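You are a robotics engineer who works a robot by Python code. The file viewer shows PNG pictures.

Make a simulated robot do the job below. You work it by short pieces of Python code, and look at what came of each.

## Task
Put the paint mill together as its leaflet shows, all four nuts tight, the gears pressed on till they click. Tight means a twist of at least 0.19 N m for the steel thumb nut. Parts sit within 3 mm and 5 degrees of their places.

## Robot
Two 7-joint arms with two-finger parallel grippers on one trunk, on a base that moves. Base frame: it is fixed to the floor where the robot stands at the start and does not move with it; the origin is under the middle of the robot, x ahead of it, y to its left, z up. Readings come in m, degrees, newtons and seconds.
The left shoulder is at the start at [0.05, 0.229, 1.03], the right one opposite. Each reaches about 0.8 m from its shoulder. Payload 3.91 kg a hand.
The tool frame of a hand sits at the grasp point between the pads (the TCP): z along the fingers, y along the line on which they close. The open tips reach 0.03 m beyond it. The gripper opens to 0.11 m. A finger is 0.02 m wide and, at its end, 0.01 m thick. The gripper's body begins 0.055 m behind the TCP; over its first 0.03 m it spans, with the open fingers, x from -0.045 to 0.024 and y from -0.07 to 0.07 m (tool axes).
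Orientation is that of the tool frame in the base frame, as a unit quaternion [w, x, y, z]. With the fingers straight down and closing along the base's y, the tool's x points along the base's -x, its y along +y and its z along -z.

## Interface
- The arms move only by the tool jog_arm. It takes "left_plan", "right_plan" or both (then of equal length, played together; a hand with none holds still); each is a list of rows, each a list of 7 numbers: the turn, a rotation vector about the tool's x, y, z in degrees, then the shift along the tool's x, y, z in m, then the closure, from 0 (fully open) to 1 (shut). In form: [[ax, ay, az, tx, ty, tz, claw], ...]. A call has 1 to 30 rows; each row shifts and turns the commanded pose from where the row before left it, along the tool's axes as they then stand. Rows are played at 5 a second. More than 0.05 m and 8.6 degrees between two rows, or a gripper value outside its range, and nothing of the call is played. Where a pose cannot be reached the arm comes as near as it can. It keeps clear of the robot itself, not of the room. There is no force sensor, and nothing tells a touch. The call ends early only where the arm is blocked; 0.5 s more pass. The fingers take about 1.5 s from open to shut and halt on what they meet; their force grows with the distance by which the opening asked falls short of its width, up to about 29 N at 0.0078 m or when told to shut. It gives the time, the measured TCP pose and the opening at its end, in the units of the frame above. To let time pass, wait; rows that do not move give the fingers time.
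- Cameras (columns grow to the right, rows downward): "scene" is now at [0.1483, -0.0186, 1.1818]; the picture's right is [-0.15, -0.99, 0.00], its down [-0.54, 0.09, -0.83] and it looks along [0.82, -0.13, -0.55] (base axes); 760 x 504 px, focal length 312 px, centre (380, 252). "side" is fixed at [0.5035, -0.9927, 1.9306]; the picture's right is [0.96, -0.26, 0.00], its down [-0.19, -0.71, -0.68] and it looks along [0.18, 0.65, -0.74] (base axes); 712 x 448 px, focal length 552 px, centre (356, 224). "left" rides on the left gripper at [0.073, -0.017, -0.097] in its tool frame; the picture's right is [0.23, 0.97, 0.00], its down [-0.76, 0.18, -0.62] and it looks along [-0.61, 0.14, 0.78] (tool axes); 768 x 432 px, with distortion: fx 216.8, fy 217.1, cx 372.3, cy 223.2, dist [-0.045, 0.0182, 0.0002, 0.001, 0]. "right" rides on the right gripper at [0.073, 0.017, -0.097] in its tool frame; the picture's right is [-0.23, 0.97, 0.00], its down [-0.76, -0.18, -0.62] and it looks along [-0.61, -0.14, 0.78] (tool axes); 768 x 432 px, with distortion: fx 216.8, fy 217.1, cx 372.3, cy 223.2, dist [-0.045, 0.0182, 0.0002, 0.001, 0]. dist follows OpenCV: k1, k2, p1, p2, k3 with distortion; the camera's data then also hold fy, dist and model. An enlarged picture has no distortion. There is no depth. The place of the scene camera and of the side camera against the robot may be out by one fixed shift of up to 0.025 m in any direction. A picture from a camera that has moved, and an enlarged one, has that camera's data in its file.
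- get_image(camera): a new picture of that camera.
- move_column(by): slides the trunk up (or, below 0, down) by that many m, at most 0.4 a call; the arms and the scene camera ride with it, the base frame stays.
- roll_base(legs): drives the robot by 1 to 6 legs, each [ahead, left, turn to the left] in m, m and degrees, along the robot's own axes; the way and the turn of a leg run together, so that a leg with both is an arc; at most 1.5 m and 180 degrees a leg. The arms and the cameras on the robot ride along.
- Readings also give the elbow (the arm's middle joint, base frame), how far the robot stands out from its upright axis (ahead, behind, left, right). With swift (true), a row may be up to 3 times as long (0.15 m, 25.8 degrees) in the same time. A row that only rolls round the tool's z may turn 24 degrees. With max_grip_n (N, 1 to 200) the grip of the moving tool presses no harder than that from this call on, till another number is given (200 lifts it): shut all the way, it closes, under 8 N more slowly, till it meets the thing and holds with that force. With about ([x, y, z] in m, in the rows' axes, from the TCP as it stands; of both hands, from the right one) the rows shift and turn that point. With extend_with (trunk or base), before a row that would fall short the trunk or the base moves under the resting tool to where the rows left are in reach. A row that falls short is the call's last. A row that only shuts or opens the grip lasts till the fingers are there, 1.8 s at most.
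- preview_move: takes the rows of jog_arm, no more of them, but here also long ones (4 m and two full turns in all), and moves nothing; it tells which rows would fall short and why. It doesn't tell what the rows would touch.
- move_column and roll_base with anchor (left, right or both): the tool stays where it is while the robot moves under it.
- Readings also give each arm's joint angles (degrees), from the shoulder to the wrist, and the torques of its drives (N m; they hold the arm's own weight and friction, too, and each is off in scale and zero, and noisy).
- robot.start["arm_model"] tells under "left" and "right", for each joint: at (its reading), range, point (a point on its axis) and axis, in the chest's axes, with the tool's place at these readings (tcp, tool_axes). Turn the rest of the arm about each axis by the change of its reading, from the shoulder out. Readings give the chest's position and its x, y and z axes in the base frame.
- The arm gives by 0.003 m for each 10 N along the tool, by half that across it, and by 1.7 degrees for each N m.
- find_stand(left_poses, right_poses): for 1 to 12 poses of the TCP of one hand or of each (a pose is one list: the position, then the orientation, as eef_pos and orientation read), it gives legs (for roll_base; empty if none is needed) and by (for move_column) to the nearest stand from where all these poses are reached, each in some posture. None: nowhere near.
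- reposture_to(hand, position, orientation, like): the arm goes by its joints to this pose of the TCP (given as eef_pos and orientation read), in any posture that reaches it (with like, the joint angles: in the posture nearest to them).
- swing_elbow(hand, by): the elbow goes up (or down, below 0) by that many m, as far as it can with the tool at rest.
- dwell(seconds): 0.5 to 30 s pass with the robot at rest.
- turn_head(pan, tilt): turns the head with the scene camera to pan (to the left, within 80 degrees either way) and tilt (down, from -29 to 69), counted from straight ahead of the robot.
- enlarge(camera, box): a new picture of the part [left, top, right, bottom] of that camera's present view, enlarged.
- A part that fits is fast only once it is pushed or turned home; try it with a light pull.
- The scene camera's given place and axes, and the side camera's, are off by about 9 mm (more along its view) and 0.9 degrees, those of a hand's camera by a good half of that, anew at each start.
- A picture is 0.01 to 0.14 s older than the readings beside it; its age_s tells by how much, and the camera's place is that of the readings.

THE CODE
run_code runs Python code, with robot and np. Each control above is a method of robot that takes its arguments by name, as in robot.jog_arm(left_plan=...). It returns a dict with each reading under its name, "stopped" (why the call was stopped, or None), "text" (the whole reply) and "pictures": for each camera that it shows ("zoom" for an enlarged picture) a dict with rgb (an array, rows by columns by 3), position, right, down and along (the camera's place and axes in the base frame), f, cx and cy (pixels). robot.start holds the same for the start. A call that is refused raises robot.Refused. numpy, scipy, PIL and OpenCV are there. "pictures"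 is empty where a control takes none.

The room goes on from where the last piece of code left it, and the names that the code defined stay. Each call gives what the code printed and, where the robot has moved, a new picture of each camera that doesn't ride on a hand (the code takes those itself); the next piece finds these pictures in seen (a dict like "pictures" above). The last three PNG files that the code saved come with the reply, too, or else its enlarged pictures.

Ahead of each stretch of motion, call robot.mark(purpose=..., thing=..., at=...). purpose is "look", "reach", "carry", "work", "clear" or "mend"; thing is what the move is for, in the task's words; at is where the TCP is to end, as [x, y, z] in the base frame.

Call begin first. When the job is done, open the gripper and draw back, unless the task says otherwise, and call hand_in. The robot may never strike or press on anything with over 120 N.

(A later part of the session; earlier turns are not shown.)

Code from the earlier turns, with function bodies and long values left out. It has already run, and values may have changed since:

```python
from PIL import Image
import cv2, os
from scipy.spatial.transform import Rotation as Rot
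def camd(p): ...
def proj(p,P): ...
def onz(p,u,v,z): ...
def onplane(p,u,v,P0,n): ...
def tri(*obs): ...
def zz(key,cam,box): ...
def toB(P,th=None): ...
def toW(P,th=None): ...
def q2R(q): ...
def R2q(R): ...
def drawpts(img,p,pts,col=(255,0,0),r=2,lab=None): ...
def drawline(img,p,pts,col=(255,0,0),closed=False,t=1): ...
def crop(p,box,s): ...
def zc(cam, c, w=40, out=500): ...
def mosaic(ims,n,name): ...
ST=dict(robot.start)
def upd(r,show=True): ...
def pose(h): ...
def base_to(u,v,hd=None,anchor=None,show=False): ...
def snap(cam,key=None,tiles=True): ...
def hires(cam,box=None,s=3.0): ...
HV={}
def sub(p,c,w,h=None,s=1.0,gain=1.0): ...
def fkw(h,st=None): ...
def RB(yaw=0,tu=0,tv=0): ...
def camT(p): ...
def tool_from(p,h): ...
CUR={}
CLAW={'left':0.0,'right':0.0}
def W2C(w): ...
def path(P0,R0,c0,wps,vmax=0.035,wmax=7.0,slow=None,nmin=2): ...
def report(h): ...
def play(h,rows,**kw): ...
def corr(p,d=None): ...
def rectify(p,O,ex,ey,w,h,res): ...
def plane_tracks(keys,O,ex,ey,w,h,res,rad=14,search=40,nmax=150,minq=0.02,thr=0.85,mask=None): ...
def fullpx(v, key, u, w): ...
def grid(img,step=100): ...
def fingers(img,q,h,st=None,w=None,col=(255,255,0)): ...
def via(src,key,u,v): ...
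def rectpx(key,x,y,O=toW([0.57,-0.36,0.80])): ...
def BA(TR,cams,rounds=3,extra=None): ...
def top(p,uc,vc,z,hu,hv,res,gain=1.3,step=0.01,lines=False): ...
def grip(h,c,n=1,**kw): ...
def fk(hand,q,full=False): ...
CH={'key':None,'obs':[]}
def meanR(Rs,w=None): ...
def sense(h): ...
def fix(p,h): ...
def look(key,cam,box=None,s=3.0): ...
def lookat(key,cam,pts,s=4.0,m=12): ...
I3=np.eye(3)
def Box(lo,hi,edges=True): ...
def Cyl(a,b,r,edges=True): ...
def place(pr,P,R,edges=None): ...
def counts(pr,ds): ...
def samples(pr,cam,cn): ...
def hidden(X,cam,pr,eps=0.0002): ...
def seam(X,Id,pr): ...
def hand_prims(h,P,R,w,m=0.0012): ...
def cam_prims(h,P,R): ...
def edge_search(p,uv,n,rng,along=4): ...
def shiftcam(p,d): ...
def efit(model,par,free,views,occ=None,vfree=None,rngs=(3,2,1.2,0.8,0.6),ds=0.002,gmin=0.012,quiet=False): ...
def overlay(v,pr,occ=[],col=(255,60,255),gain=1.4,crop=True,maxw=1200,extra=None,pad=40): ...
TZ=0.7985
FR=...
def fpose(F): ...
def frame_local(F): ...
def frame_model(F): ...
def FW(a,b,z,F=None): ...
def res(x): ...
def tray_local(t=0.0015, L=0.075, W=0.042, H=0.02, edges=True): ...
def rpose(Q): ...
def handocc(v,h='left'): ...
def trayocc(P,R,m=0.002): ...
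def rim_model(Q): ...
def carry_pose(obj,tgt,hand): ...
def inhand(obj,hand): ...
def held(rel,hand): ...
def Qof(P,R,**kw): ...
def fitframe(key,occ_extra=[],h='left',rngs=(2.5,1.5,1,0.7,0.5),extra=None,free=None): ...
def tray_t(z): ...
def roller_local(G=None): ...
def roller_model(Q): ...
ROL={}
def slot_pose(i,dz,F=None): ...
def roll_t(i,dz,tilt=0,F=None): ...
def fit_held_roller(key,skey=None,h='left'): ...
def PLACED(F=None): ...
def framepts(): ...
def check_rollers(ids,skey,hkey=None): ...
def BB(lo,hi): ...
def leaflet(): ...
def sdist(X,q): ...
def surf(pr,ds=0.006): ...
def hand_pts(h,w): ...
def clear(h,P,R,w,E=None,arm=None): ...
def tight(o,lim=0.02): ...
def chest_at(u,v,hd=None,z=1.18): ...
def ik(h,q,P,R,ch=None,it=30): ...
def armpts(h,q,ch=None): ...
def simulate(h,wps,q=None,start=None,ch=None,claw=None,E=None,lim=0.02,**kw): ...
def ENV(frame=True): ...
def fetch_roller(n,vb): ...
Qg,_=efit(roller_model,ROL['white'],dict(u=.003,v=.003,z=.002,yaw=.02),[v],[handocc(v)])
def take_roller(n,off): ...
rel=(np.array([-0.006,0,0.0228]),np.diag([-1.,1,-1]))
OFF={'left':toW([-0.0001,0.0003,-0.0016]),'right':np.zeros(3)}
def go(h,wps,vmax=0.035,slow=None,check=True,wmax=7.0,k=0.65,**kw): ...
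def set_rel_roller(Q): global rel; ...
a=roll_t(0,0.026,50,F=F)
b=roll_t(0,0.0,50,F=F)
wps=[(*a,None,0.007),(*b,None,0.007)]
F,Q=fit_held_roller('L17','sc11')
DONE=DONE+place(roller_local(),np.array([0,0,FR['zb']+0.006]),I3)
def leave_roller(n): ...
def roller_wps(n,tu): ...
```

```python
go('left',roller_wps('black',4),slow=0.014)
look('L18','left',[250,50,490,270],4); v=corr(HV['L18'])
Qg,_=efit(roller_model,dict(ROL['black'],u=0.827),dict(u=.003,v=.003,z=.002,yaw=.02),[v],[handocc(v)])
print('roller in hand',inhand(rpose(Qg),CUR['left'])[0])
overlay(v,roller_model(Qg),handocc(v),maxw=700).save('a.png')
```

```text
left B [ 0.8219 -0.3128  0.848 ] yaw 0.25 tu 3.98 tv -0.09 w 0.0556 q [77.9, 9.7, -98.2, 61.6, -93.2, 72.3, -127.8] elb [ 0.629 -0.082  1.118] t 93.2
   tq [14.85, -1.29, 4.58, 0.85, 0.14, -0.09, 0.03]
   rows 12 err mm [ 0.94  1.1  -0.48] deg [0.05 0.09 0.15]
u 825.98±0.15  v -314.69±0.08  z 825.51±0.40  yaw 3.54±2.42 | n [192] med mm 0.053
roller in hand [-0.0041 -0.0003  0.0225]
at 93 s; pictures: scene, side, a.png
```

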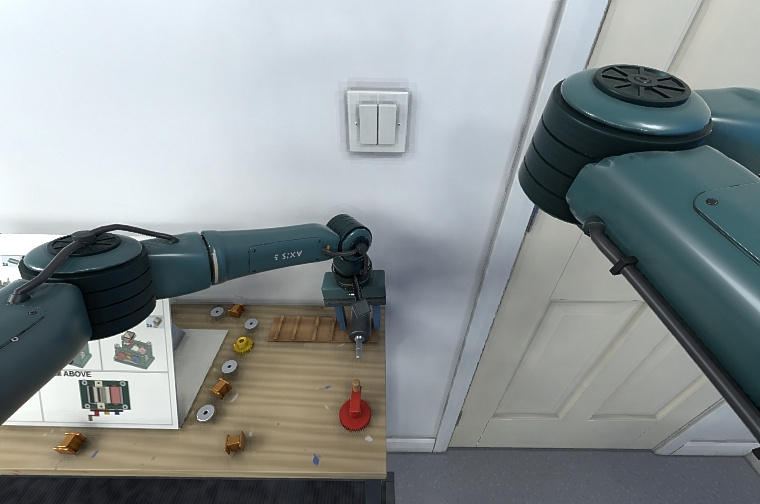

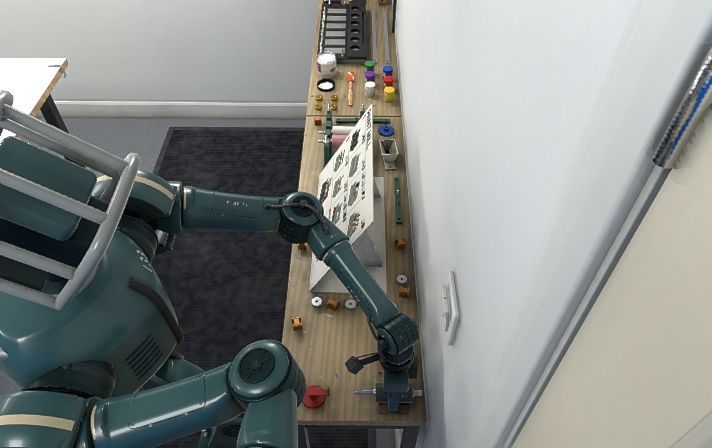

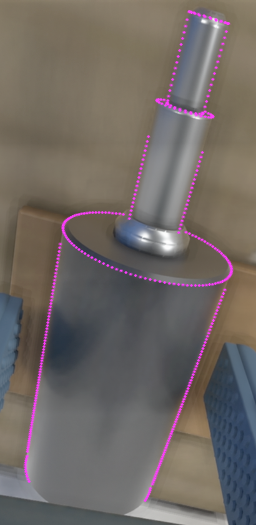

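```python
take_roller('black',inhand(rpose(Qg),CUR['left'])[0])
rel=(np.array([-0.006,0,0.0223]),np.diag([-1.,1,-1]))
base_to(0.28,0.50); sense('left')
a=roll_t(1,0.10,38); b=roll_t(1,0.042,50)
wps=[(a[0]+toW([-0.008,0.0,0]),a[1],None),(*b,None,0.02)]; simulate('left',wps)
go('left',wps)
lookat('L19','left',framepts(),3.5); lookat('sc12','scene',framepts(),6,m=2)
F,Q=fit_held_roller('L19','sc12')
```

```text
left B [ 0.8197 -0.3128  0.8486] yaw 0.22 tu 4.17 tv 0.04 w 0.0402 q [78.0, 10.2, -98.2, 62.7, -93.4, 72.1, -127.2] elb [ 0.632 -0.078  1.118] t 94.3
   tq [15.19, -0.98, 4.52, 0.66, -0.1, 0.03, 0.12]
sim rows 11 q [ 93.  46. -90. 127. -86.  81. -99.] elb [0.556 0.094 1.194] ikerr 0.0 limit margin 17 {}
left B [ 0.627  -0.2334  1.0114] yaw -0.10 tu 9.69 tv -0.15 w 0.0402 q [93.9, 45.3, -90.6, 126.7, -84.8, 80.5, -99.6] elb [0.558 0.093 1.195] t 97.0
   tq [10.88, -1.07, 5.74, -0.3, 0.21, -0.18, -0.03]
   rows 11 err mm [ 1.95 -1.33  1.35] deg [ 0.34  0.05 -0.1 ]
base [0.2776 0.5033] -15.2 t 104.7
sim rows 9 q [  64.   48.  -83.  105.  -73.   45. -141.] elb [0.529 0.947 1.086] ikerr 0.0 limit margin 20 {}
left B [0.7057 0.5611 0.9215] yaw -0.87 tu 49.74 tv -0.70 w 0.0402 q [64.1, 47.1, -82.1, 104.5, -73.3, 45.2, -140.6] elb [0.53  0.946 1.085] t 107.0
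   tq [11.75, -0.04, 7.23, 2.82, 1.29, -0.91, 0.01]
   rows 9 err mm [ 1.45 -1.7  -0.26] deg [ 0.26 -0.03  0.14]
u 709.60±0.04  v 502.33±0.07  z 798.80±0.15  yaw -6.82±0.50 | n [1030] med mm 0.151
u 711.99±0.10  v 543.84±0.09  z 906.69±0.17  yaw -6.74±2.03  ry 5.29±3.17 | n [158, 202] med mm 0.118
roller in frame mm [  2.1   41.52 107.89] axis [ 1.      0.0001 -0.0053]
at 107 s; pictures: scene, side, a.png
```

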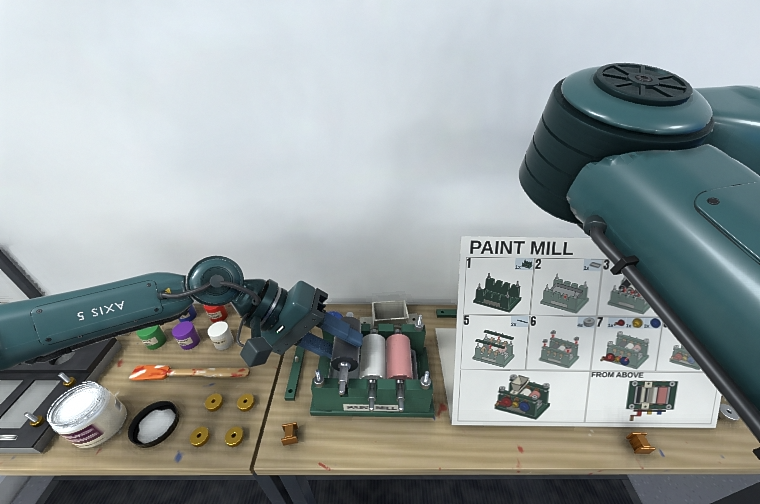

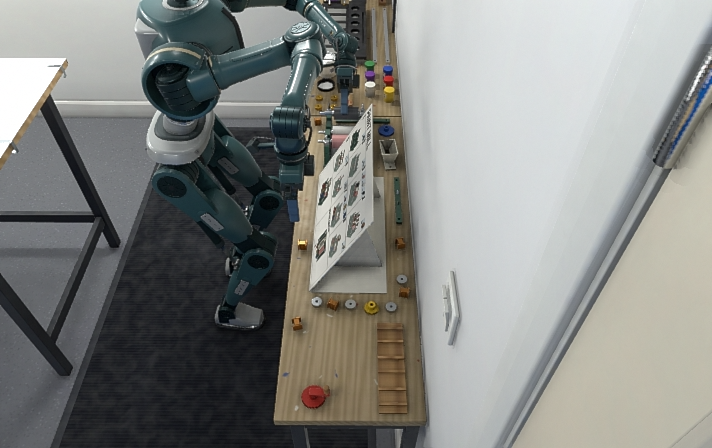

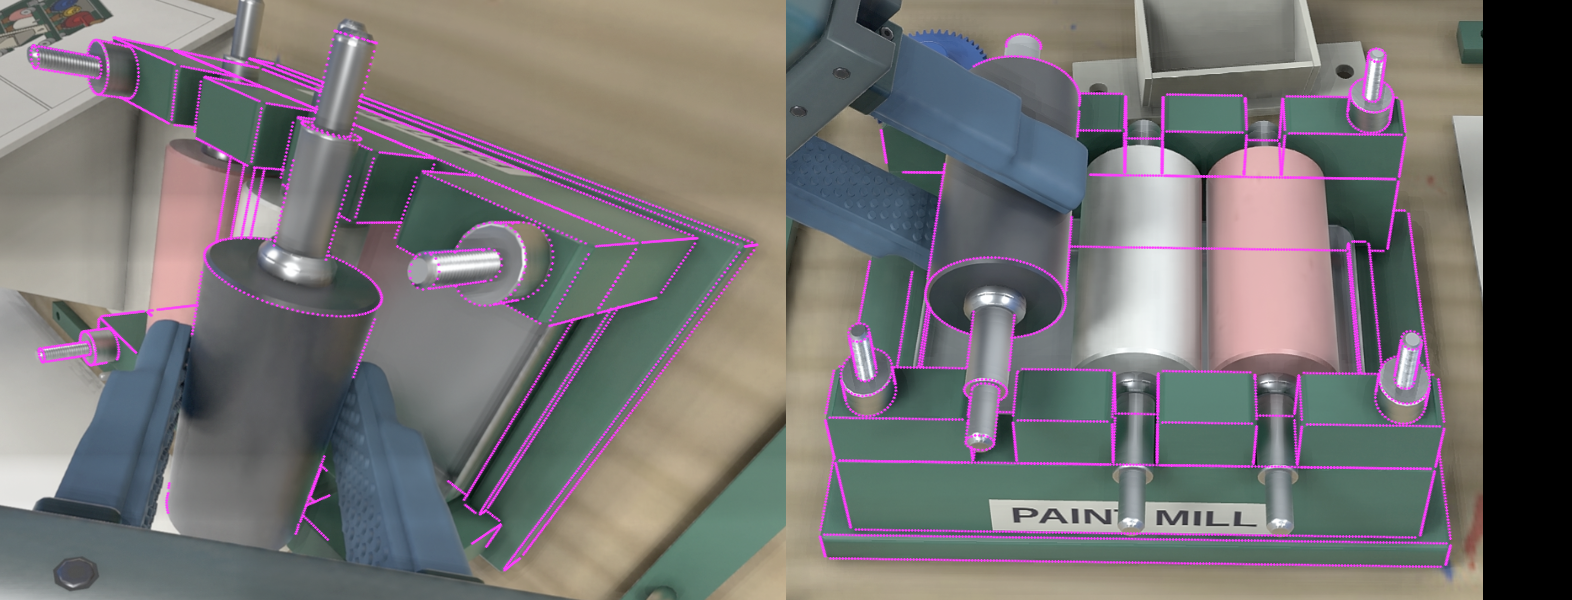

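```python
set_rel_roller(Q); F['yaw']=-0.0095
a=roll_t(1,0.028,50,F=F); b=roll_t(1,0.0,50,F=F)
wps=[(*a,None,0.005),(*b,None,0.007)]; simulate('left',wps)
go('left',wps)
lookat('L20','left',framepts(),3.5); lookat('sc13','scene',framepts(),6,m=2)
F,Q=fit_held_roller('L20','sc13')
```

```text
rel [-0.0065  0.0002  0.0226]
sim rows 8 q [  60.   46.  -83.  101.  -74.   42. -146.] elb [0.526 0.94  1.066] ikerr 0.0 limit margin 26 {'fing-frame': 3}
left B [0.7042 0.5616 0.8811] yaw -1.71 tu 50.11 tv -1.07 w 0.0402 q [59.2, 45.5, -82.5, 100.8, -73.6, 42.9, -146.4] elb [0.526 0.94  1.068] t 109.0
   tq [12.15, -0.16, 6.97, 2.47, 0.78, -1.32, 0.11]
   rows 8 err mm [ 0.48 -0.03  0.75] deg [-0.1   0.06 -0.38]
u 709.46±0.05  v 502.50±0.08  z 799.25±0.11  yaw -9.07±0.55 | n [986] med mm 0.193
u 710.43±0.11  v 544.11±0.10  z 866.55±0.18  yaw -8.11±2.10  ry -9.86±3.47 | n [102, 162] med mm 0.078
roller in frame mm [ 0.59 41.62 67.3 ] axis [1.     0.001  0.0099]
at 109 s; pictures: scene, side, a.png
```

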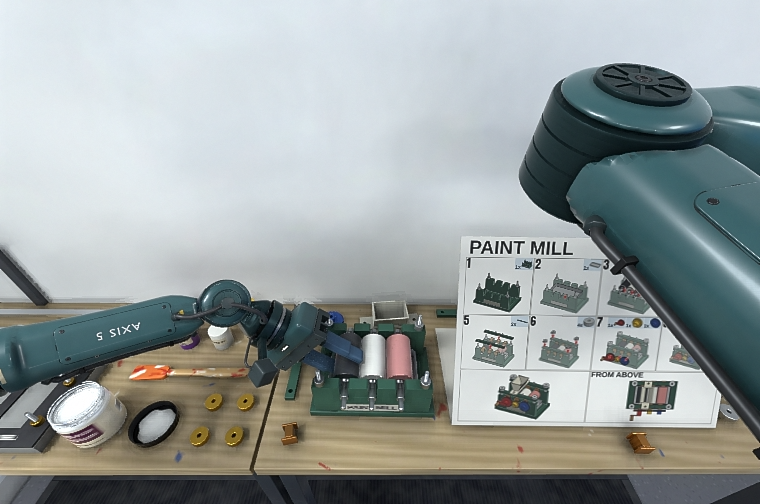

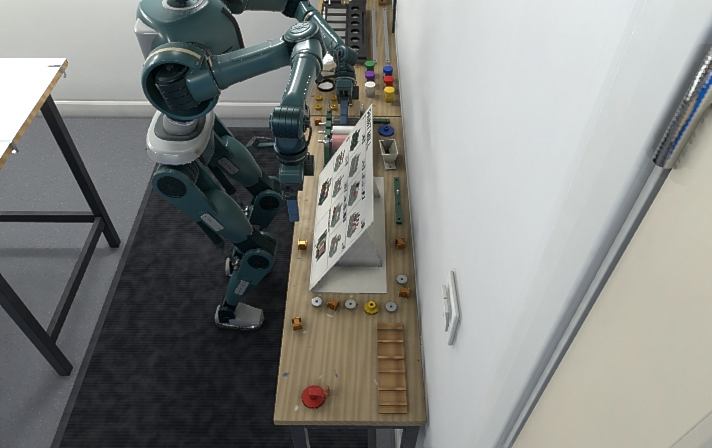

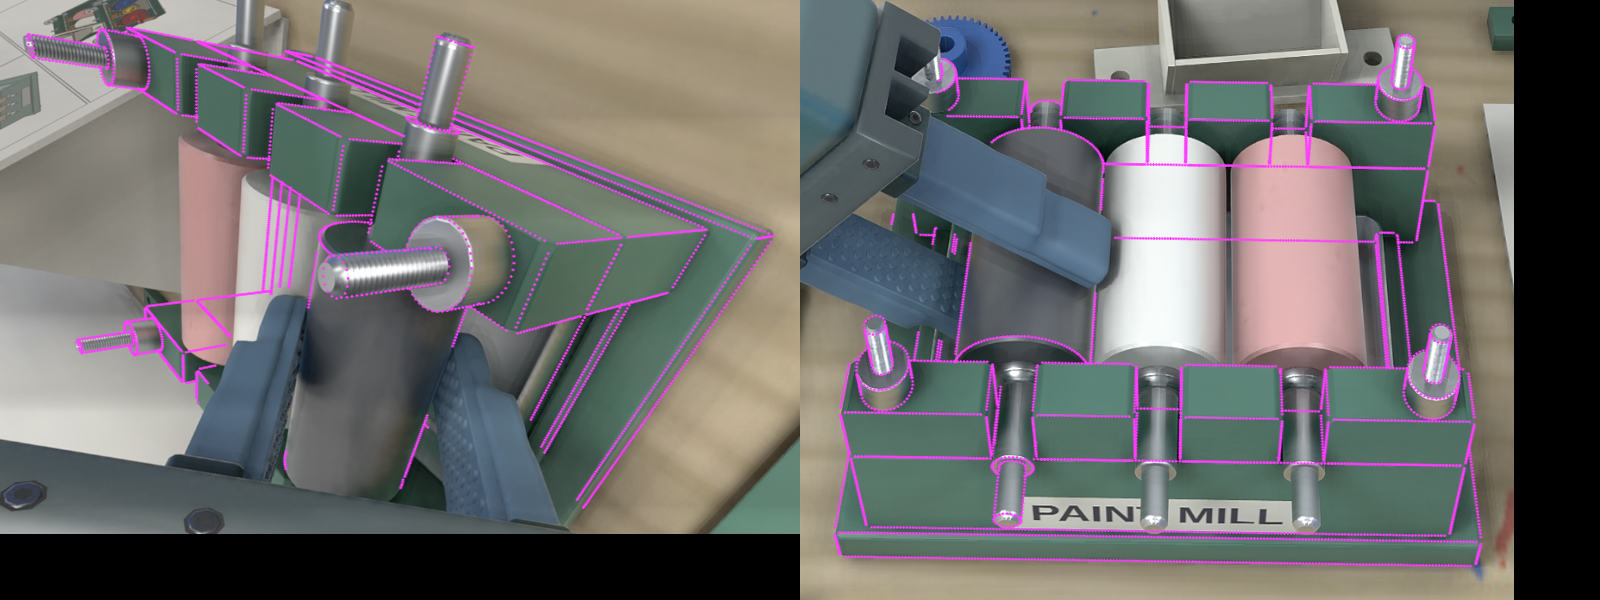

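```python
BK=dict(gi=0.0087,go=0.0117,fw=0.0105,f0=0.006,f1=0.0245,ww=0.006,w1=0.0235,wz=0.0)
def block_local(G=None):
    G=G or BK
    return [Box([-G['gi'],-G['ww'],G['wz']],[G['gi'],G['ww'],G['w1']]),Box([G['gi'],-G['fw'],G['f0']],[G['go'],G['fw'],G['f1']]),Box([-G['go'],-G['fw'],G['f0']],[-G['gi'],G['fw'],G['f1']])]
def block_model(Q): return place(block_local({**BK,**Q}),*rpose(Q))
def lite_crop(key,X,r=0.03,out=420):
    v=corr(HV[key]); c=proj(v,X)[0]; s=v['f']/((X-v['position'])@v['along']); return sub(v,c,2*r*s,2*r*s,out/(2*r*s),1.3)
def show(keys,pr,X,r=0.025,out=400,name='a.png',occ=[],n=4):
    ims=[]
    for k in keys:
        v=corr(HV[k]) if isinstance(k,str) else k; c=proj(v,X)[0]; s=v['f']/((X-v['position'])@v['along']); q=sub(v,c,2*r*s,2*r*s,out/(2*r*s),1.3); img=q['rgb'].copy()
        if pr:
            XX,T,Id=samples(pr,v['position'],counts(pr,0.001)); ok=~hidden(XX,v['position'],pr+occ)
            for u,w in proj(q,XX[ok]):
                if 0<u<5000 and 0<w<5000: cv2.circle(img,(int(u*16),int(w*16)),12,(0,255,255),-1,cv2.LINE_AA,4)
        ims.append(Image.fromarray(img))
    mosaic(ims,min(n,len(ims)),name)
mosaic([top(k,0.612,-0.137,0.8225,0.025,0.025,0.000125,lines=True,step=0.005) for k in('L1','L2','L4','sc6')]+[top(k,0.62,0.638,0.8225,0.025,0.025,0.000125,lines=True,step=0.005) for k in('L5','L6','L9','sc3')],4,'a.png')
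```

```text
at 109 s; pictures: a.png
```

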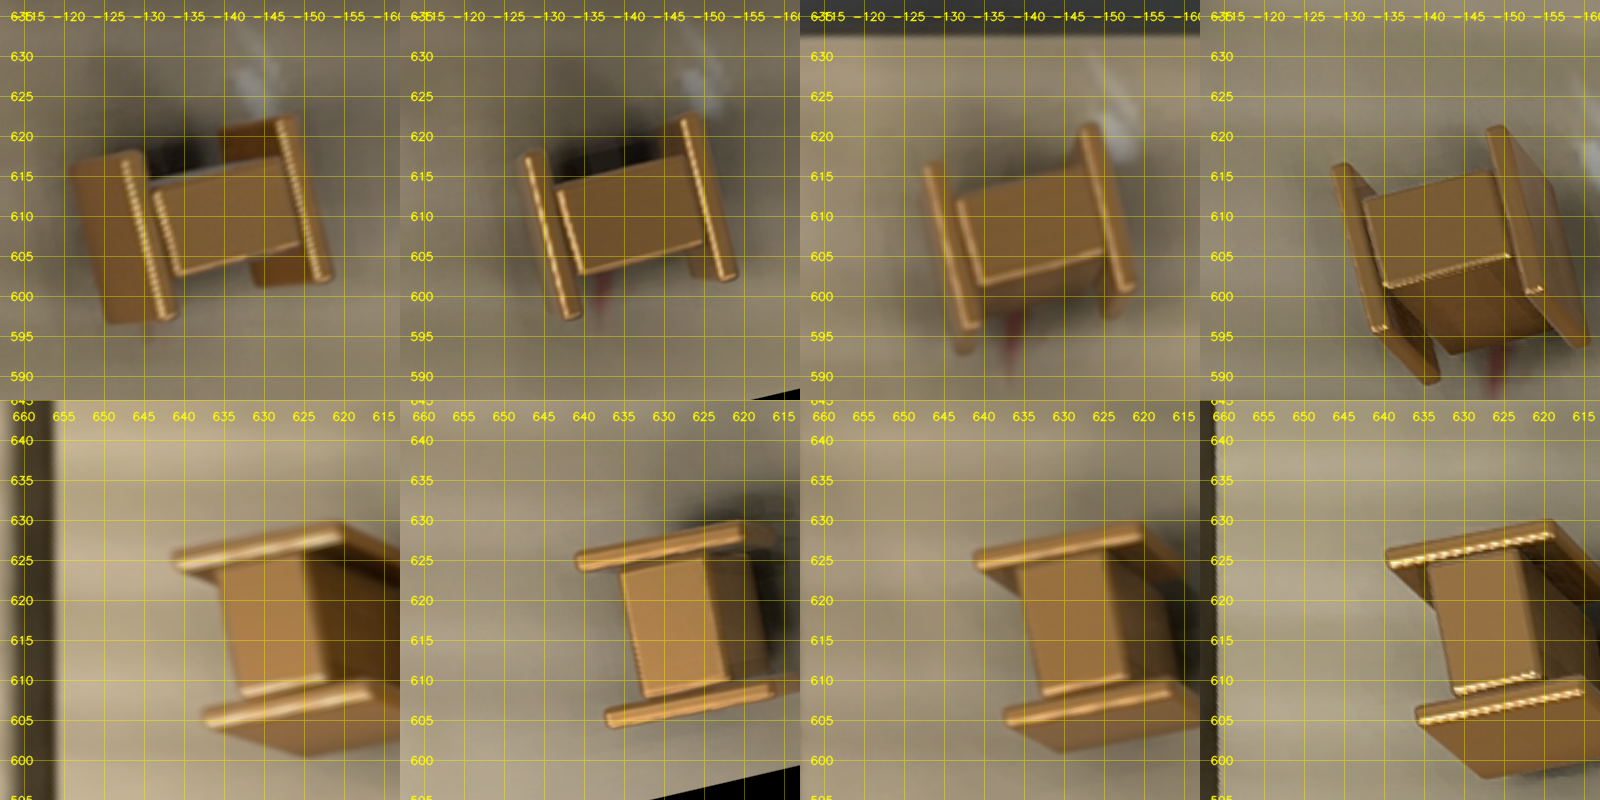

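```python
BK.update(gi=0.00875,go=0.01125,fw=0.011,f0=0.005,f1=0.024,ww=0.0058,w1=0.024)
BL={}
def fitblock(n,Q,keys,shape=False,vf=None,rngs=(1.5,1.2,1,0.7,0.5),zfree=0.0005):
    vs=[corr(HV[k]) for k in keys]; oc=[(handocc(v) if v['cam']=='left' else [])+leaflet() for v in vs]
    fr=dict(u=.002,v=.002,yaw=.1,z=zfree)
    if shape: fr.update({k:0.001 for k in BK if k!='wz'})
    Q,V=efit(block_model,{**BK,'z':TZ,**Q},fr,vs,oc,{i:(0.0005,0.0008) for i in range(1,len(vs))},rngs=rngs,ds=0.001,quiet=not shape)
    if shape: BK.update({k:Q[k] for k in BK})
    BL[n]={k:Q[k] for k in('u','v','z','yaw')}; print(n,[round(Q[k],4) for k in('u','v','z')],round(np.degrees(Q['yaw']),1)); return V
V=fitblock('left',dict(u=0.617,v=0.6285,yaw=np.radians(11)),['L6','L5','L9','sc3','L12'],True)
show(V,block_model(BL['left']),rpose(BL['left'])[0]+[0,0,0.012],r=0.022,out=320,n=5)
mosaic([top('side',0.864,0.04,0.8225,0.035,0.11,0.000175,lines=True),top('sc6',0.864,0.04,0.8225,0.035,0.11,0.000175,lines=True),top('L2',0.64,0.02,0.8225,0.07,0.125,0.0002,lines=True)],1,'b.png')
```

```text
u 617.12±0.05  v 628.70±0.17  yaw 187.45±3.22  z 798.52±0.45  gi 8.51±0.04  go 11.36±0.04  fw 10.38±0.07  f0 5.13±0.35  f1 23.82±0.28  ww 5.56±0.07  w1 24.12±0.26 | n [419, 325, 331, 328, 340] med mm 0.125
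  view 1 [-0.  0. -0.] [ 0.04 -0.28 -0.32]
  view 2 [-0.  0. -0.] [-0.18 -0.4  -0.02]
  view 3 [0.01 0.   0.01] [-0.46  0.87  0.12]
  view 4 [ 0. -0. -0.] [0.19 0.16 0.25]
left [0.6171, 0.6287, 0.7985] 10.7
at 109 s; pictures: a.png
```

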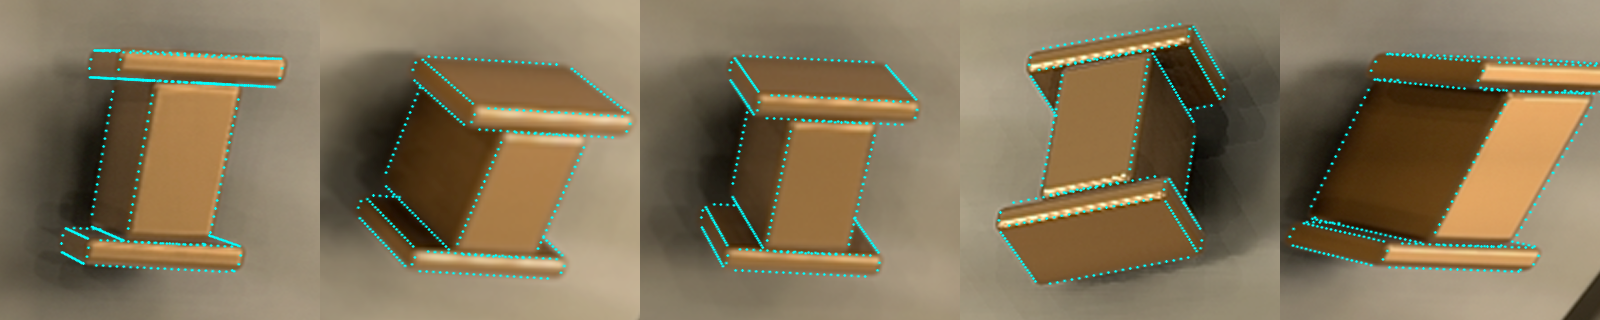

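View /workdir/runs/start0/b.png

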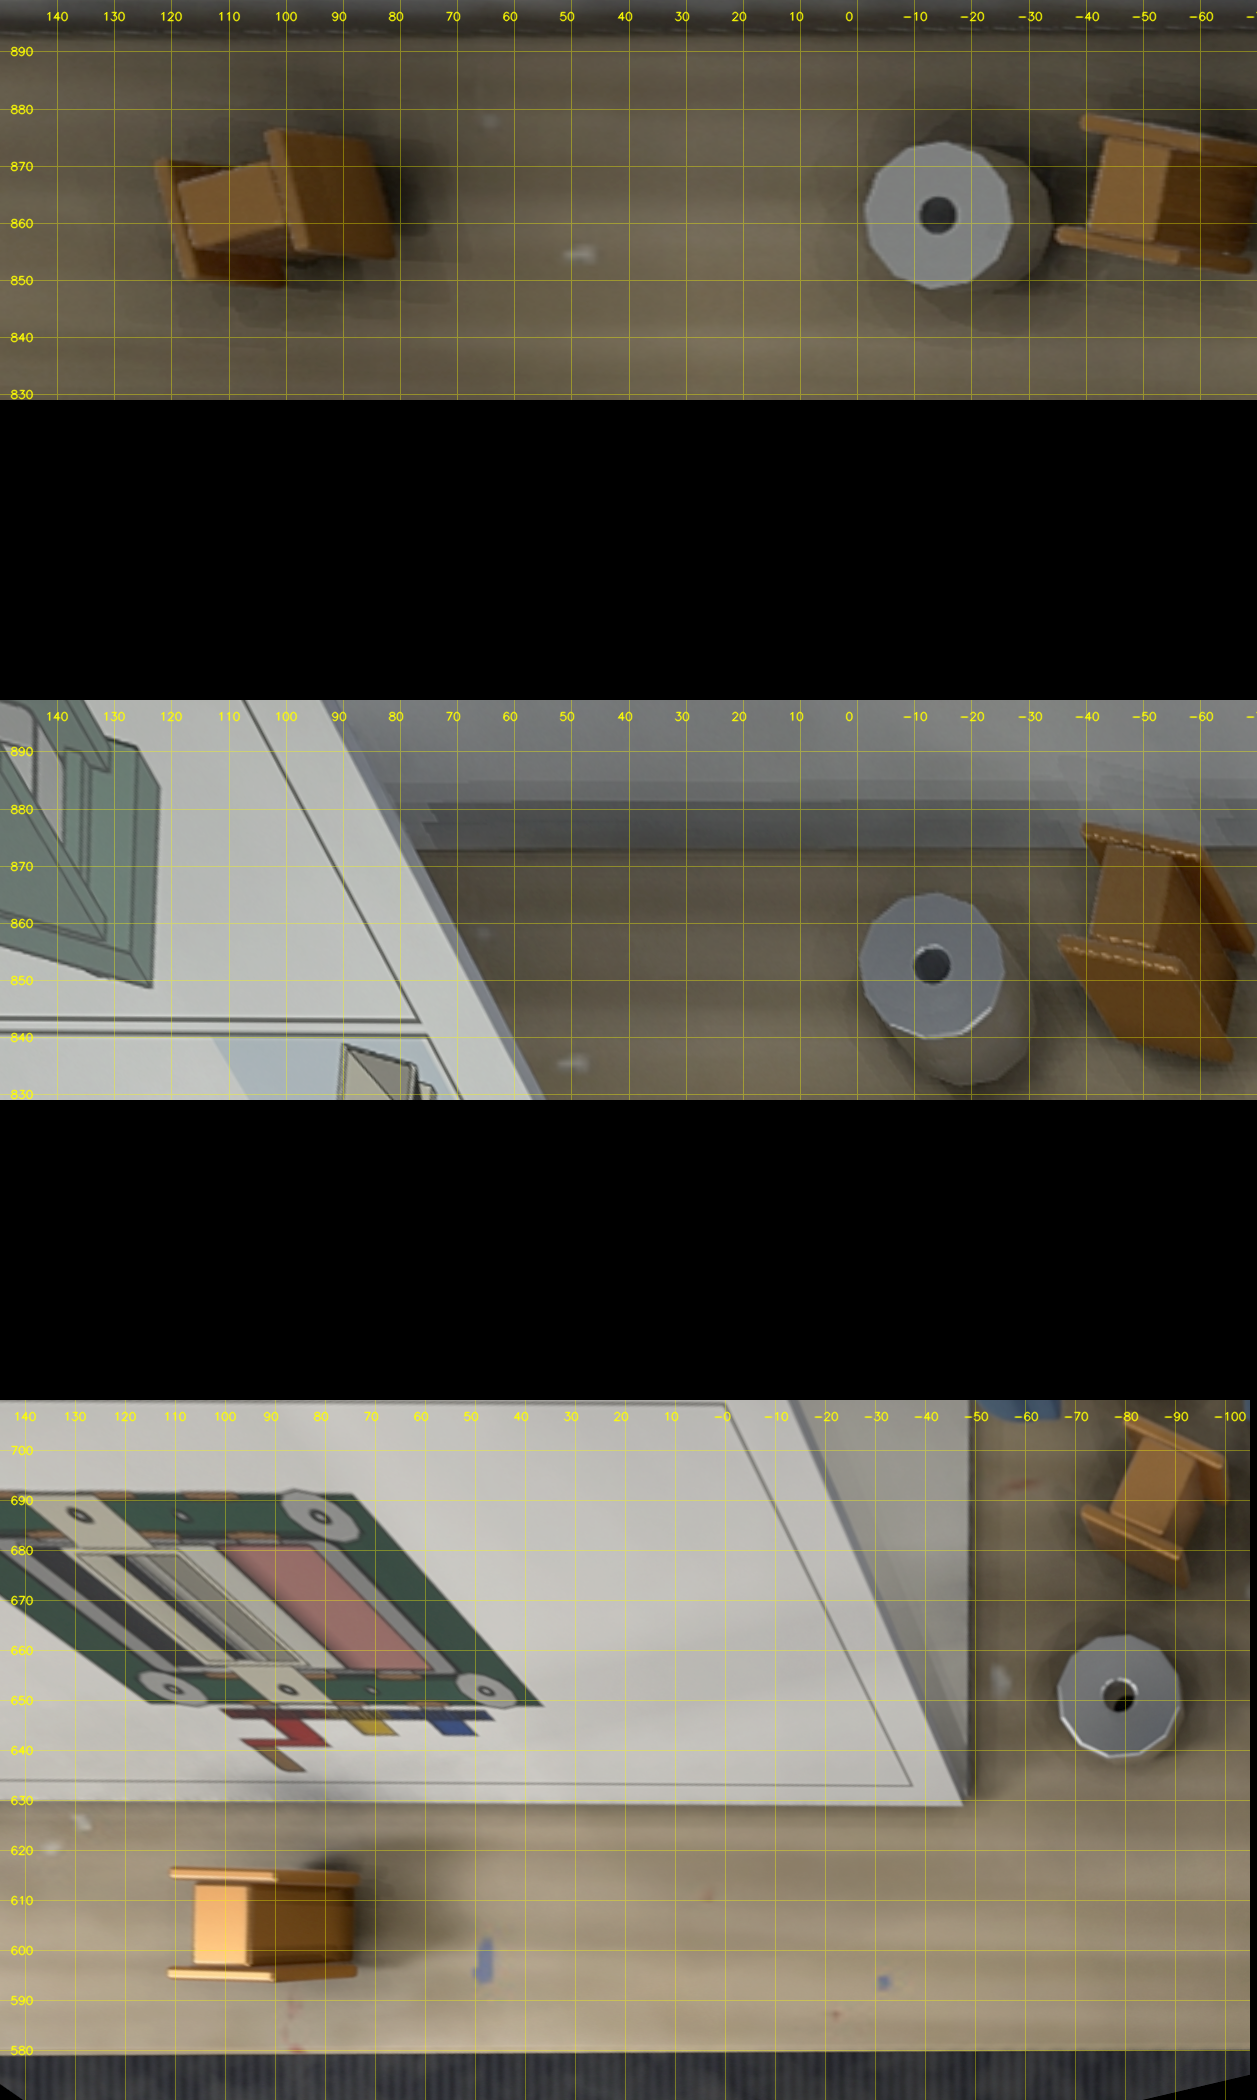

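```python
for n,(u,v,y) in dict(back2=(0.862,0.110,105),back1=(0.8645,-0.0475,-11),leaf=(0.605,0.1005,3),nuts=(0.692,-0.0855,-28),tray=(0.6095,-0.1405,-76.5)).items(): BL[n]=dict(u=u,v=v,z=TZ,yaw=np.radians(y))
DONE=DONE+place(roller_local(),np.array([0,0.042,FR['zb']+0.006]),I3)
robot.mark(purpose='clear',thing='black roller',at=toW([0.69,0.60,0.96]).tolist())
grip('left',W2C(0.047))
P,R=CUR['left']; Q=BL['left']; Rg=RB(yaw=90+np.degrees(Q['yaw']))
robot.mark(purpose='reach',thing='bearing block',at=toW([Q['u'],Q['v'],0.8455]).tolist())
wps=[(P-0.025*R[:,2],R,None,0.015),(P-0.04*R[:,2]+[0,0,0.06],RB(tu=38,yaw=5),W2C(0.045)),(toW([0.64,0.635,0.965]),RB(yaw=70,tu=8),W2C(0.036)),(toW([Q['u'],Q['v'],0.915]),Rg,None),(toW([Q['u'],Q['v'],0.872]),Rg,None,0.02)]
simulate('left',wps); go('left',wps)
lookat('L21','left',[rpose(Q)[0]+np.array(d) for d in[(.03,.03,0),(-.03,-.03,0),(.03,-.03,.03),(-.03,.03,.03)]],6,m=4)
V=fitblock('left',Q,['L21'],rngs=(3,2,1.2,0.8,0.5),zfree=0.001); print(inhand(rpose(BL['left']),CUR['left'])[0])
show(V,block_model(BL['left']),rpose(BL['left'])[0]+[0,0,0.012],r=0.035,out=500)
```

```text
left B [0.7053 0.5616 0.8812] yaw -1.62 tu 50.14 tv -0.93 w 0.0472 q [59.2, 45.4, -82.4, 100.5, -73.5, 43.0, -146.6] elb [0.525 0.94  1.064] t 109.5
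   tq [10.79, 0.42, 5.22, 2.79, 0.66, -0.41, 0.11]
sim rows 22 q [  79.   40. -102.  122. -108.   78.    5.] elb [0.57  0.918 1.129] ikerr 0.0 limit margin 18 {'fing-frame': 2}
left B [0.6178 0.6296 0.8726] yaw 100.69 tu 0.03 tv 0.01 w 0.0362 q [78.7, 40.4, -102.0, 122.1, -107.9, 78.5, 4.9] elb [0.57  0.918 1.129] t 114.4
   tq [10.25, 0.04, 4.52, 2.12, 0.05, 0.03, 0.1]
   rows 22 err mm [0.64 0.91 0.65] deg [-0.03 -0.   -0.05]
left [0.6161, 0.629, 0.7986] 10.7
[0.0003 0.0017 0.0741]
at 114 s; pictures: scene, side, a.png
```

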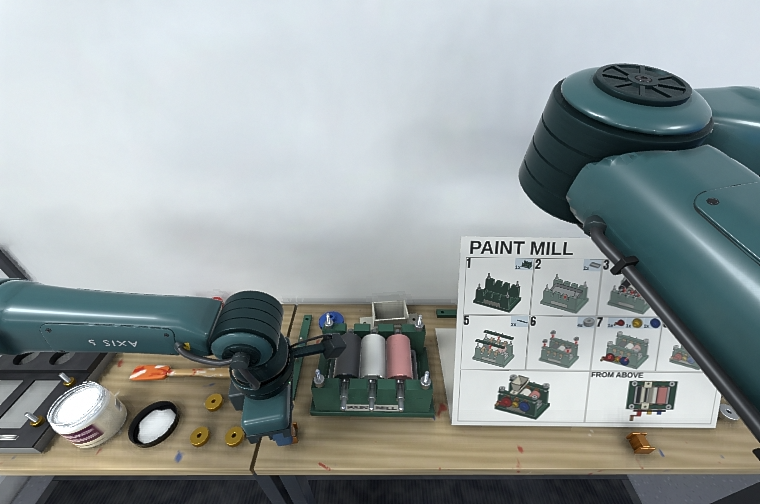

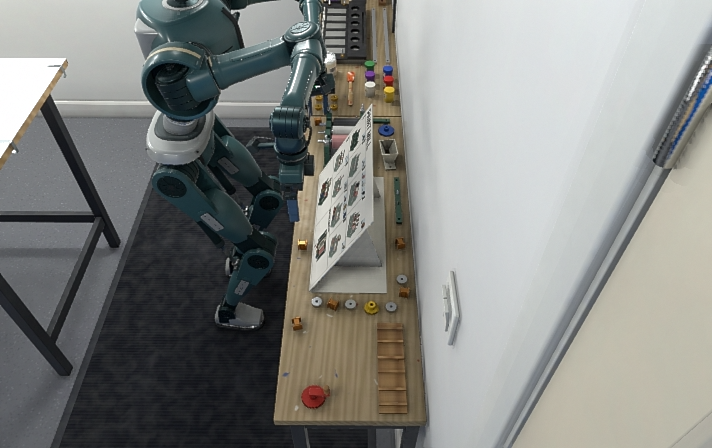

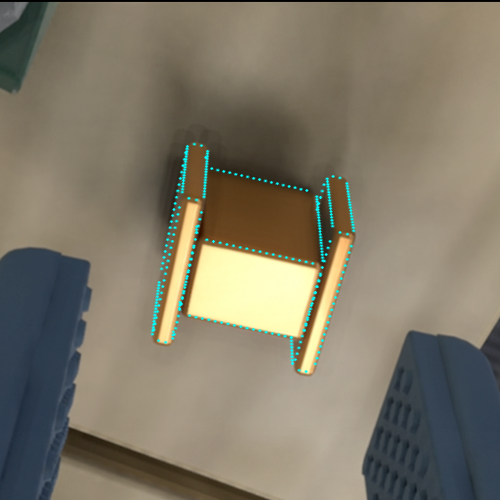

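```python
def block_slot(g,i,dz,F=None,flip=False):
    F=F or FR; P,R=fpose(F); return P+R@np.array([g*F['sa'],i*F['p'],F['zb']+0.0118+dz]),R
def best_flip(tgt,obj):
    """a block is the same after half a turn"""
    P,R=tgt; R2=R@np.diag([-1.,-1,1]); return (P,R) if np.trace(R.T@obj[1])>=np.trace(R2.T@obj[1]) else (P,R2)
def blk_t(h,g,i,dz,F=None,ref=None):
    o=held(REL[h],CUR[h]); return carry_pose(o,best_flip(block_slot(g,i,dz,F),(None,ref) if ref is not None else o),CUR[h])
REL={}
def fit_held_block(h,key,skey,g,i):
    v=corr(HV[key]); hp=CUR[h]; o=held(REL[h],hp); bo=place([Box([-.013,-.013,-.001],[.013,.013,.025])],*o,False)
    F,_=efit(frame_model,FR,dict(u=.003,v=.003,z=.002,yaw=.003),[v],[handocc(v,h)+bo+PLACED()],rngs=(2.5,1.5,1,0.7,0.5))
    vs=[v]; ho=[hand_prims(h,*hp,ST[h+'_gripper_width'],0.0003)]
    if skey:
        s=corr(HV[skey]); o2=hand_prims(h,*hp,ST[h+'_gripper_width'])+cam_prims(h,*hp)
        _,V=efit(frame_model,F,{},[s],[o2+bo+PLACED()],{0:(0.001,0.002)},rngs=(2.5,1.5,1,0.7),quiet=True); vs.append(V[0]); ho.append(o2)
    oc=[x+frame_model(F)+PLACED(F) for x in ho]
    Q,_=efit(block_model,Qof(*o),dict(u=.001,v=.001,z=.0007,yaw=.01,rx=.015,ry=.015),vs,oc,{1:(0.0003,0.0004)} if skey else None,rngs=(1.5,1,0.7,0.5),ds=0.001,quiet=True)
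    P,R=block_slot(g,i,0,F); Pq,Rq=rpose(Q); Rq=best_flip((Pq,Rq),(P,R))[1]; print('block from seat mm',(R.T@(Pq-P)*1000).round(2),'rot deg',np.degrees(Rot.from_matrix(R.T@Rq).as_rotvec()).round(2))
    print('   in-hand change mm',((inhand(rpose(Q),hp)[0]-REL[h][0])*1000).round(2))
    show(vs,frame_model(F)+block_model(Q),Pq+[0,0,0.006],r=0.032,out=550,occ=ho[0]+PLACED(F))
    return F,Q
Q=BL['left']; Rg=RB(yaw=90+np.degrees(Q['yaw']))
go('left',[(toW([Q['u'],Q['v'],Q['z']+0.0467]),Rg,W2C(0.031))],vmax=0.01)
grip('left',1.0,max_grip_n=14)
REL['left']=inhand(rpose(Q),CUR['left']); print(REL['left'][0]); REL['left'][0][1]=0
a=blk_t('left',1,0,0.017); robot.mark(purpose='carry',thing='bearing block',at=blk_t('left',1,0,0)[0].tolist())
P,R=CUR['left']
wps=[(P+[0,0,0.09],R,None),(toW([0.665,0.56,0.99]),a[1],None),(a[0]+[0,0,0.035],a[1],None),(*a,None,0.012)]
simulate('left',wps); go('left',wps)
def look_block(h,k,g,i):
    X=block_slot(g,i,0.01)[0]; lookat('H'+k,h,[X+toW([a,b,z]) for a in(-.04,.04) for b in(-.055,.055) for z in(-.015,.04)],4.5,m=2); lookat('S'+k,'scene',framepts(),6,m=2)
    return fit_held_block(h,'H'+k,'S'+k,g,i)
F,Q=look_block('left','22',1,0)
```

```text
left B [0.6152 0.6289 0.8448] yaw 100.70 tu -0.03 tv -0.07 w 0.0307 q [75.5, 39.5, -103.9, 120.0, -111.7, 76.2, 5.0] elb [0.566 0.915 1.115] t 115.9
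   tq [10.18, -0.46, 4.87, 1.89, 0.12, 0.01, 0.02]
   rows 4 err mm [-0.98 -0.07 -0.47] deg [0.05 0.06 0.01]
left B [0.6155 0.6289 0.8452] yaw 100.65 tu -0.04 tv -0.02 w 0.0226 q [75.6, 39.5, -103.9, 120.0, -111.7, 76.2, 4.9] elb [0.566 0.915 1.115] t 116.7
   tq [10.36, -0.39, 4.91, 1.75, 0.05, 0.0, 0.02]
[ 0.0001 -0.0006  0.0467]
sim rows 13 q [ 86.  11. -94.  79. -93.  84. -22.] elb [0.634 0.773 1.157] ikerr 0.0 limit margin 18 {'fing-frame': 19, 'cam-leaflet': 20}
left B [0.7627 0.5046 0.9378] yaw 89.57 tu 0.24 tv 0.15 w 0.0226 q [86.6, 11.5, -94.8, 79.8, -92.4, 83.7, -22.0] elb [0.633 0.776 1.158] t 119.6
   tq [14.17, -1.07, 5.7, 1.2, -0.06, -0.09, 0.07]
   rows 13 err mm [1.12 1.54 2.91] deg [-0.31 -0.08  0.3 ]
u 708.90±0.08  v 503.54±0.15  z 802.42±0.27  yaw -10.68±1.08 | n [350] med mm 0.135
block from seat mm [ 2.01  1.4  15.92] rot deg [0.1  0.55 0.13]
   in-hand change mm [-0.08 -0.15  0.08]
at 120 s; pictures: scene, side, a.png
```

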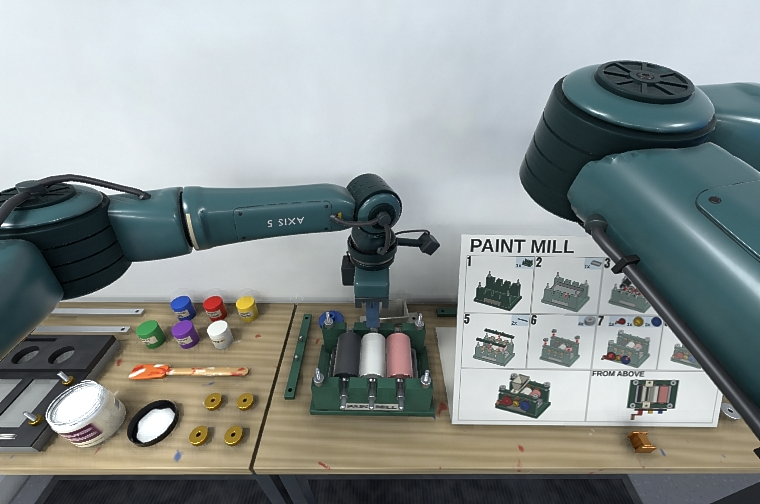

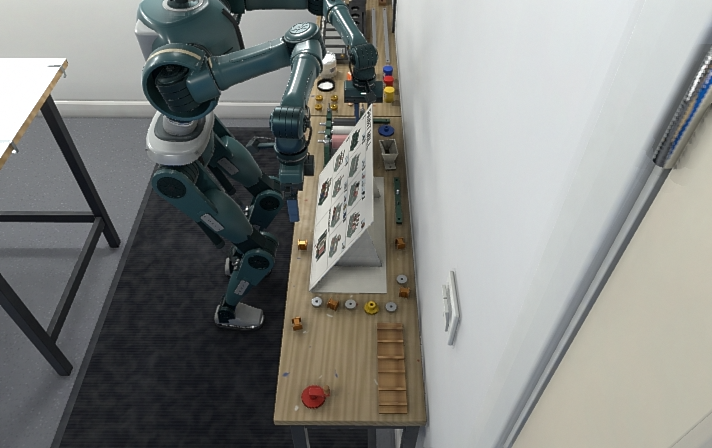

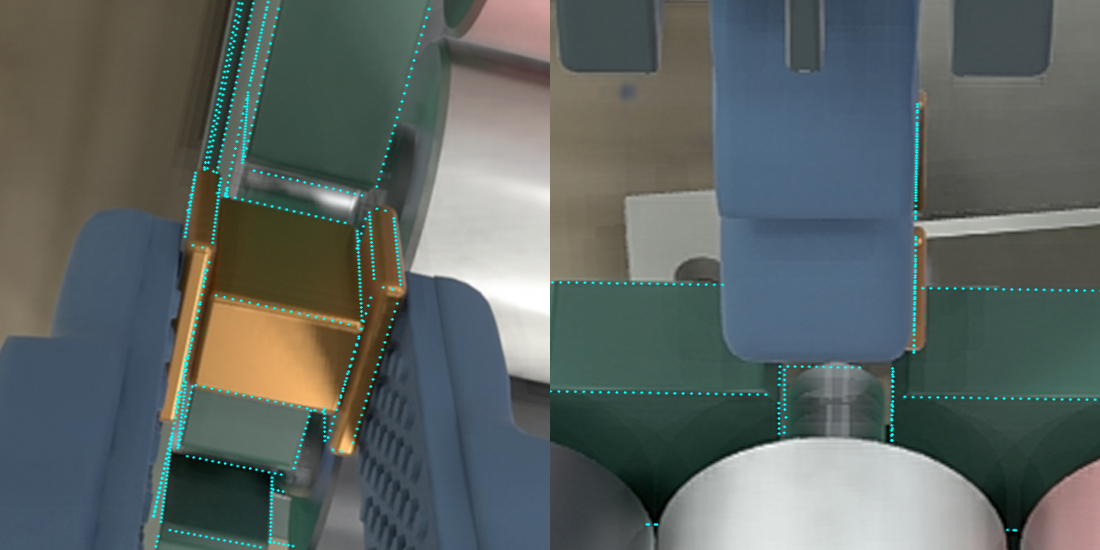

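```python
def front(v,F,a,bc,zc,hb,hz,res=0.0001,step=0.005,gain=1.3):
    """view on the frame's vertical plane at depth a; ticks in frame mm"""
    P,R=fpose(F); w,h=int(2*hb/res),int(2*hz/res); im=rectify(v,P+R@np.array([a,bc+hb,zc+hz]),-R[:,1],-R[:,2],w,h,res); im=(255*(im/255.)**(1/gain)).astype(np.uint8); ov=im.copy()
    for b in np.arange(np.ceil((bc-hb)/step)*step,bc+hb,step):
        x=int(round((bc+hb-b)/res)); cv2.line(ov,(x,0),(x,h),(255,255,0)); [cv2.putText(i,f'{b*1000:.0f}',(x+2,12),0,0.38,(255,255,0),1,cv2.LINE_AA) for i in(im,ov)]
    for z in np.arange(np.ceil((zc-hz)/step)*step,zc+hz,step):
        y=int(round((zc+hz-z)/res)); cv2.line(ov,(0,y),(w,y),(255,255,0)); [cv2.putText(i,f'{z*1000:.0f}',(2,y-2),0,0.38,(255,255,0),1,cv2.LINE_AA) for i in(im,ov)]
    return Image.fromarray(cv2.addWeighted(im,0.7,ov,0.3,0))
def scene_on_frame(skey,F,occ):
    return efit(frame_model,F,{},[corr(HV[skey])],[occ+PLACED(F)],{0:(0.001,0.002)},rngs=(2.5,1.5,1,0.7,0.5),quiet=True)[1][0]
lookat('H22w','left',framepts(),3.0)
v=corr(HV['H22w']); hp=CUR['left']; o=held(REL['left'],hp); bo=place([Box([-.013,-.013,-.001],[.013,.013,.025])],*o,False)
F,_=efit(frame_model,FR,dict(u=.003,v=.003,z=.003,yaw=.003),[v],[handocc(v)+bo+PLACED()],rngs=(3,2,1.5,1,0.7,0.5))
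overlay(v,frame_model(F),handocc(v)+bo+PLACED(F),maxw=1100).save('a.png')
s=scene_on_frame('S22',F,hand_prims('left',*hp,0.0226)+cam_prims('left',*hp))
print('hand in frame',fpose(F)[1].T@(hp[0]-fpose(F)[0]),'cam',toB(s['position']))
mosaic([front(s,F,0.0415,0,0.10,0.025,0.03),front(s,F,0.0625,0,0.10,0.025,0.03)],2,'b.png')
print(ST['chest position'],CH['P'],ST['trunk travel left (down, up)'],len(CH['obs']))
```

```text
u 708.89±0.06  v 503.95±0.05  z 801.93±0.14  yaw -10.58±0.72 | n [988] med mm 0.231
hand in frame [0.0538 0.0012 0.1359] cam [0.4099 0.4983 1.3215]
[0.4043, 0.4104, 1.1785] [0.4018 0.4103 1.1806] [-0.401, 0.102] 16
at 120 s; pictures: a.png, b.png
```

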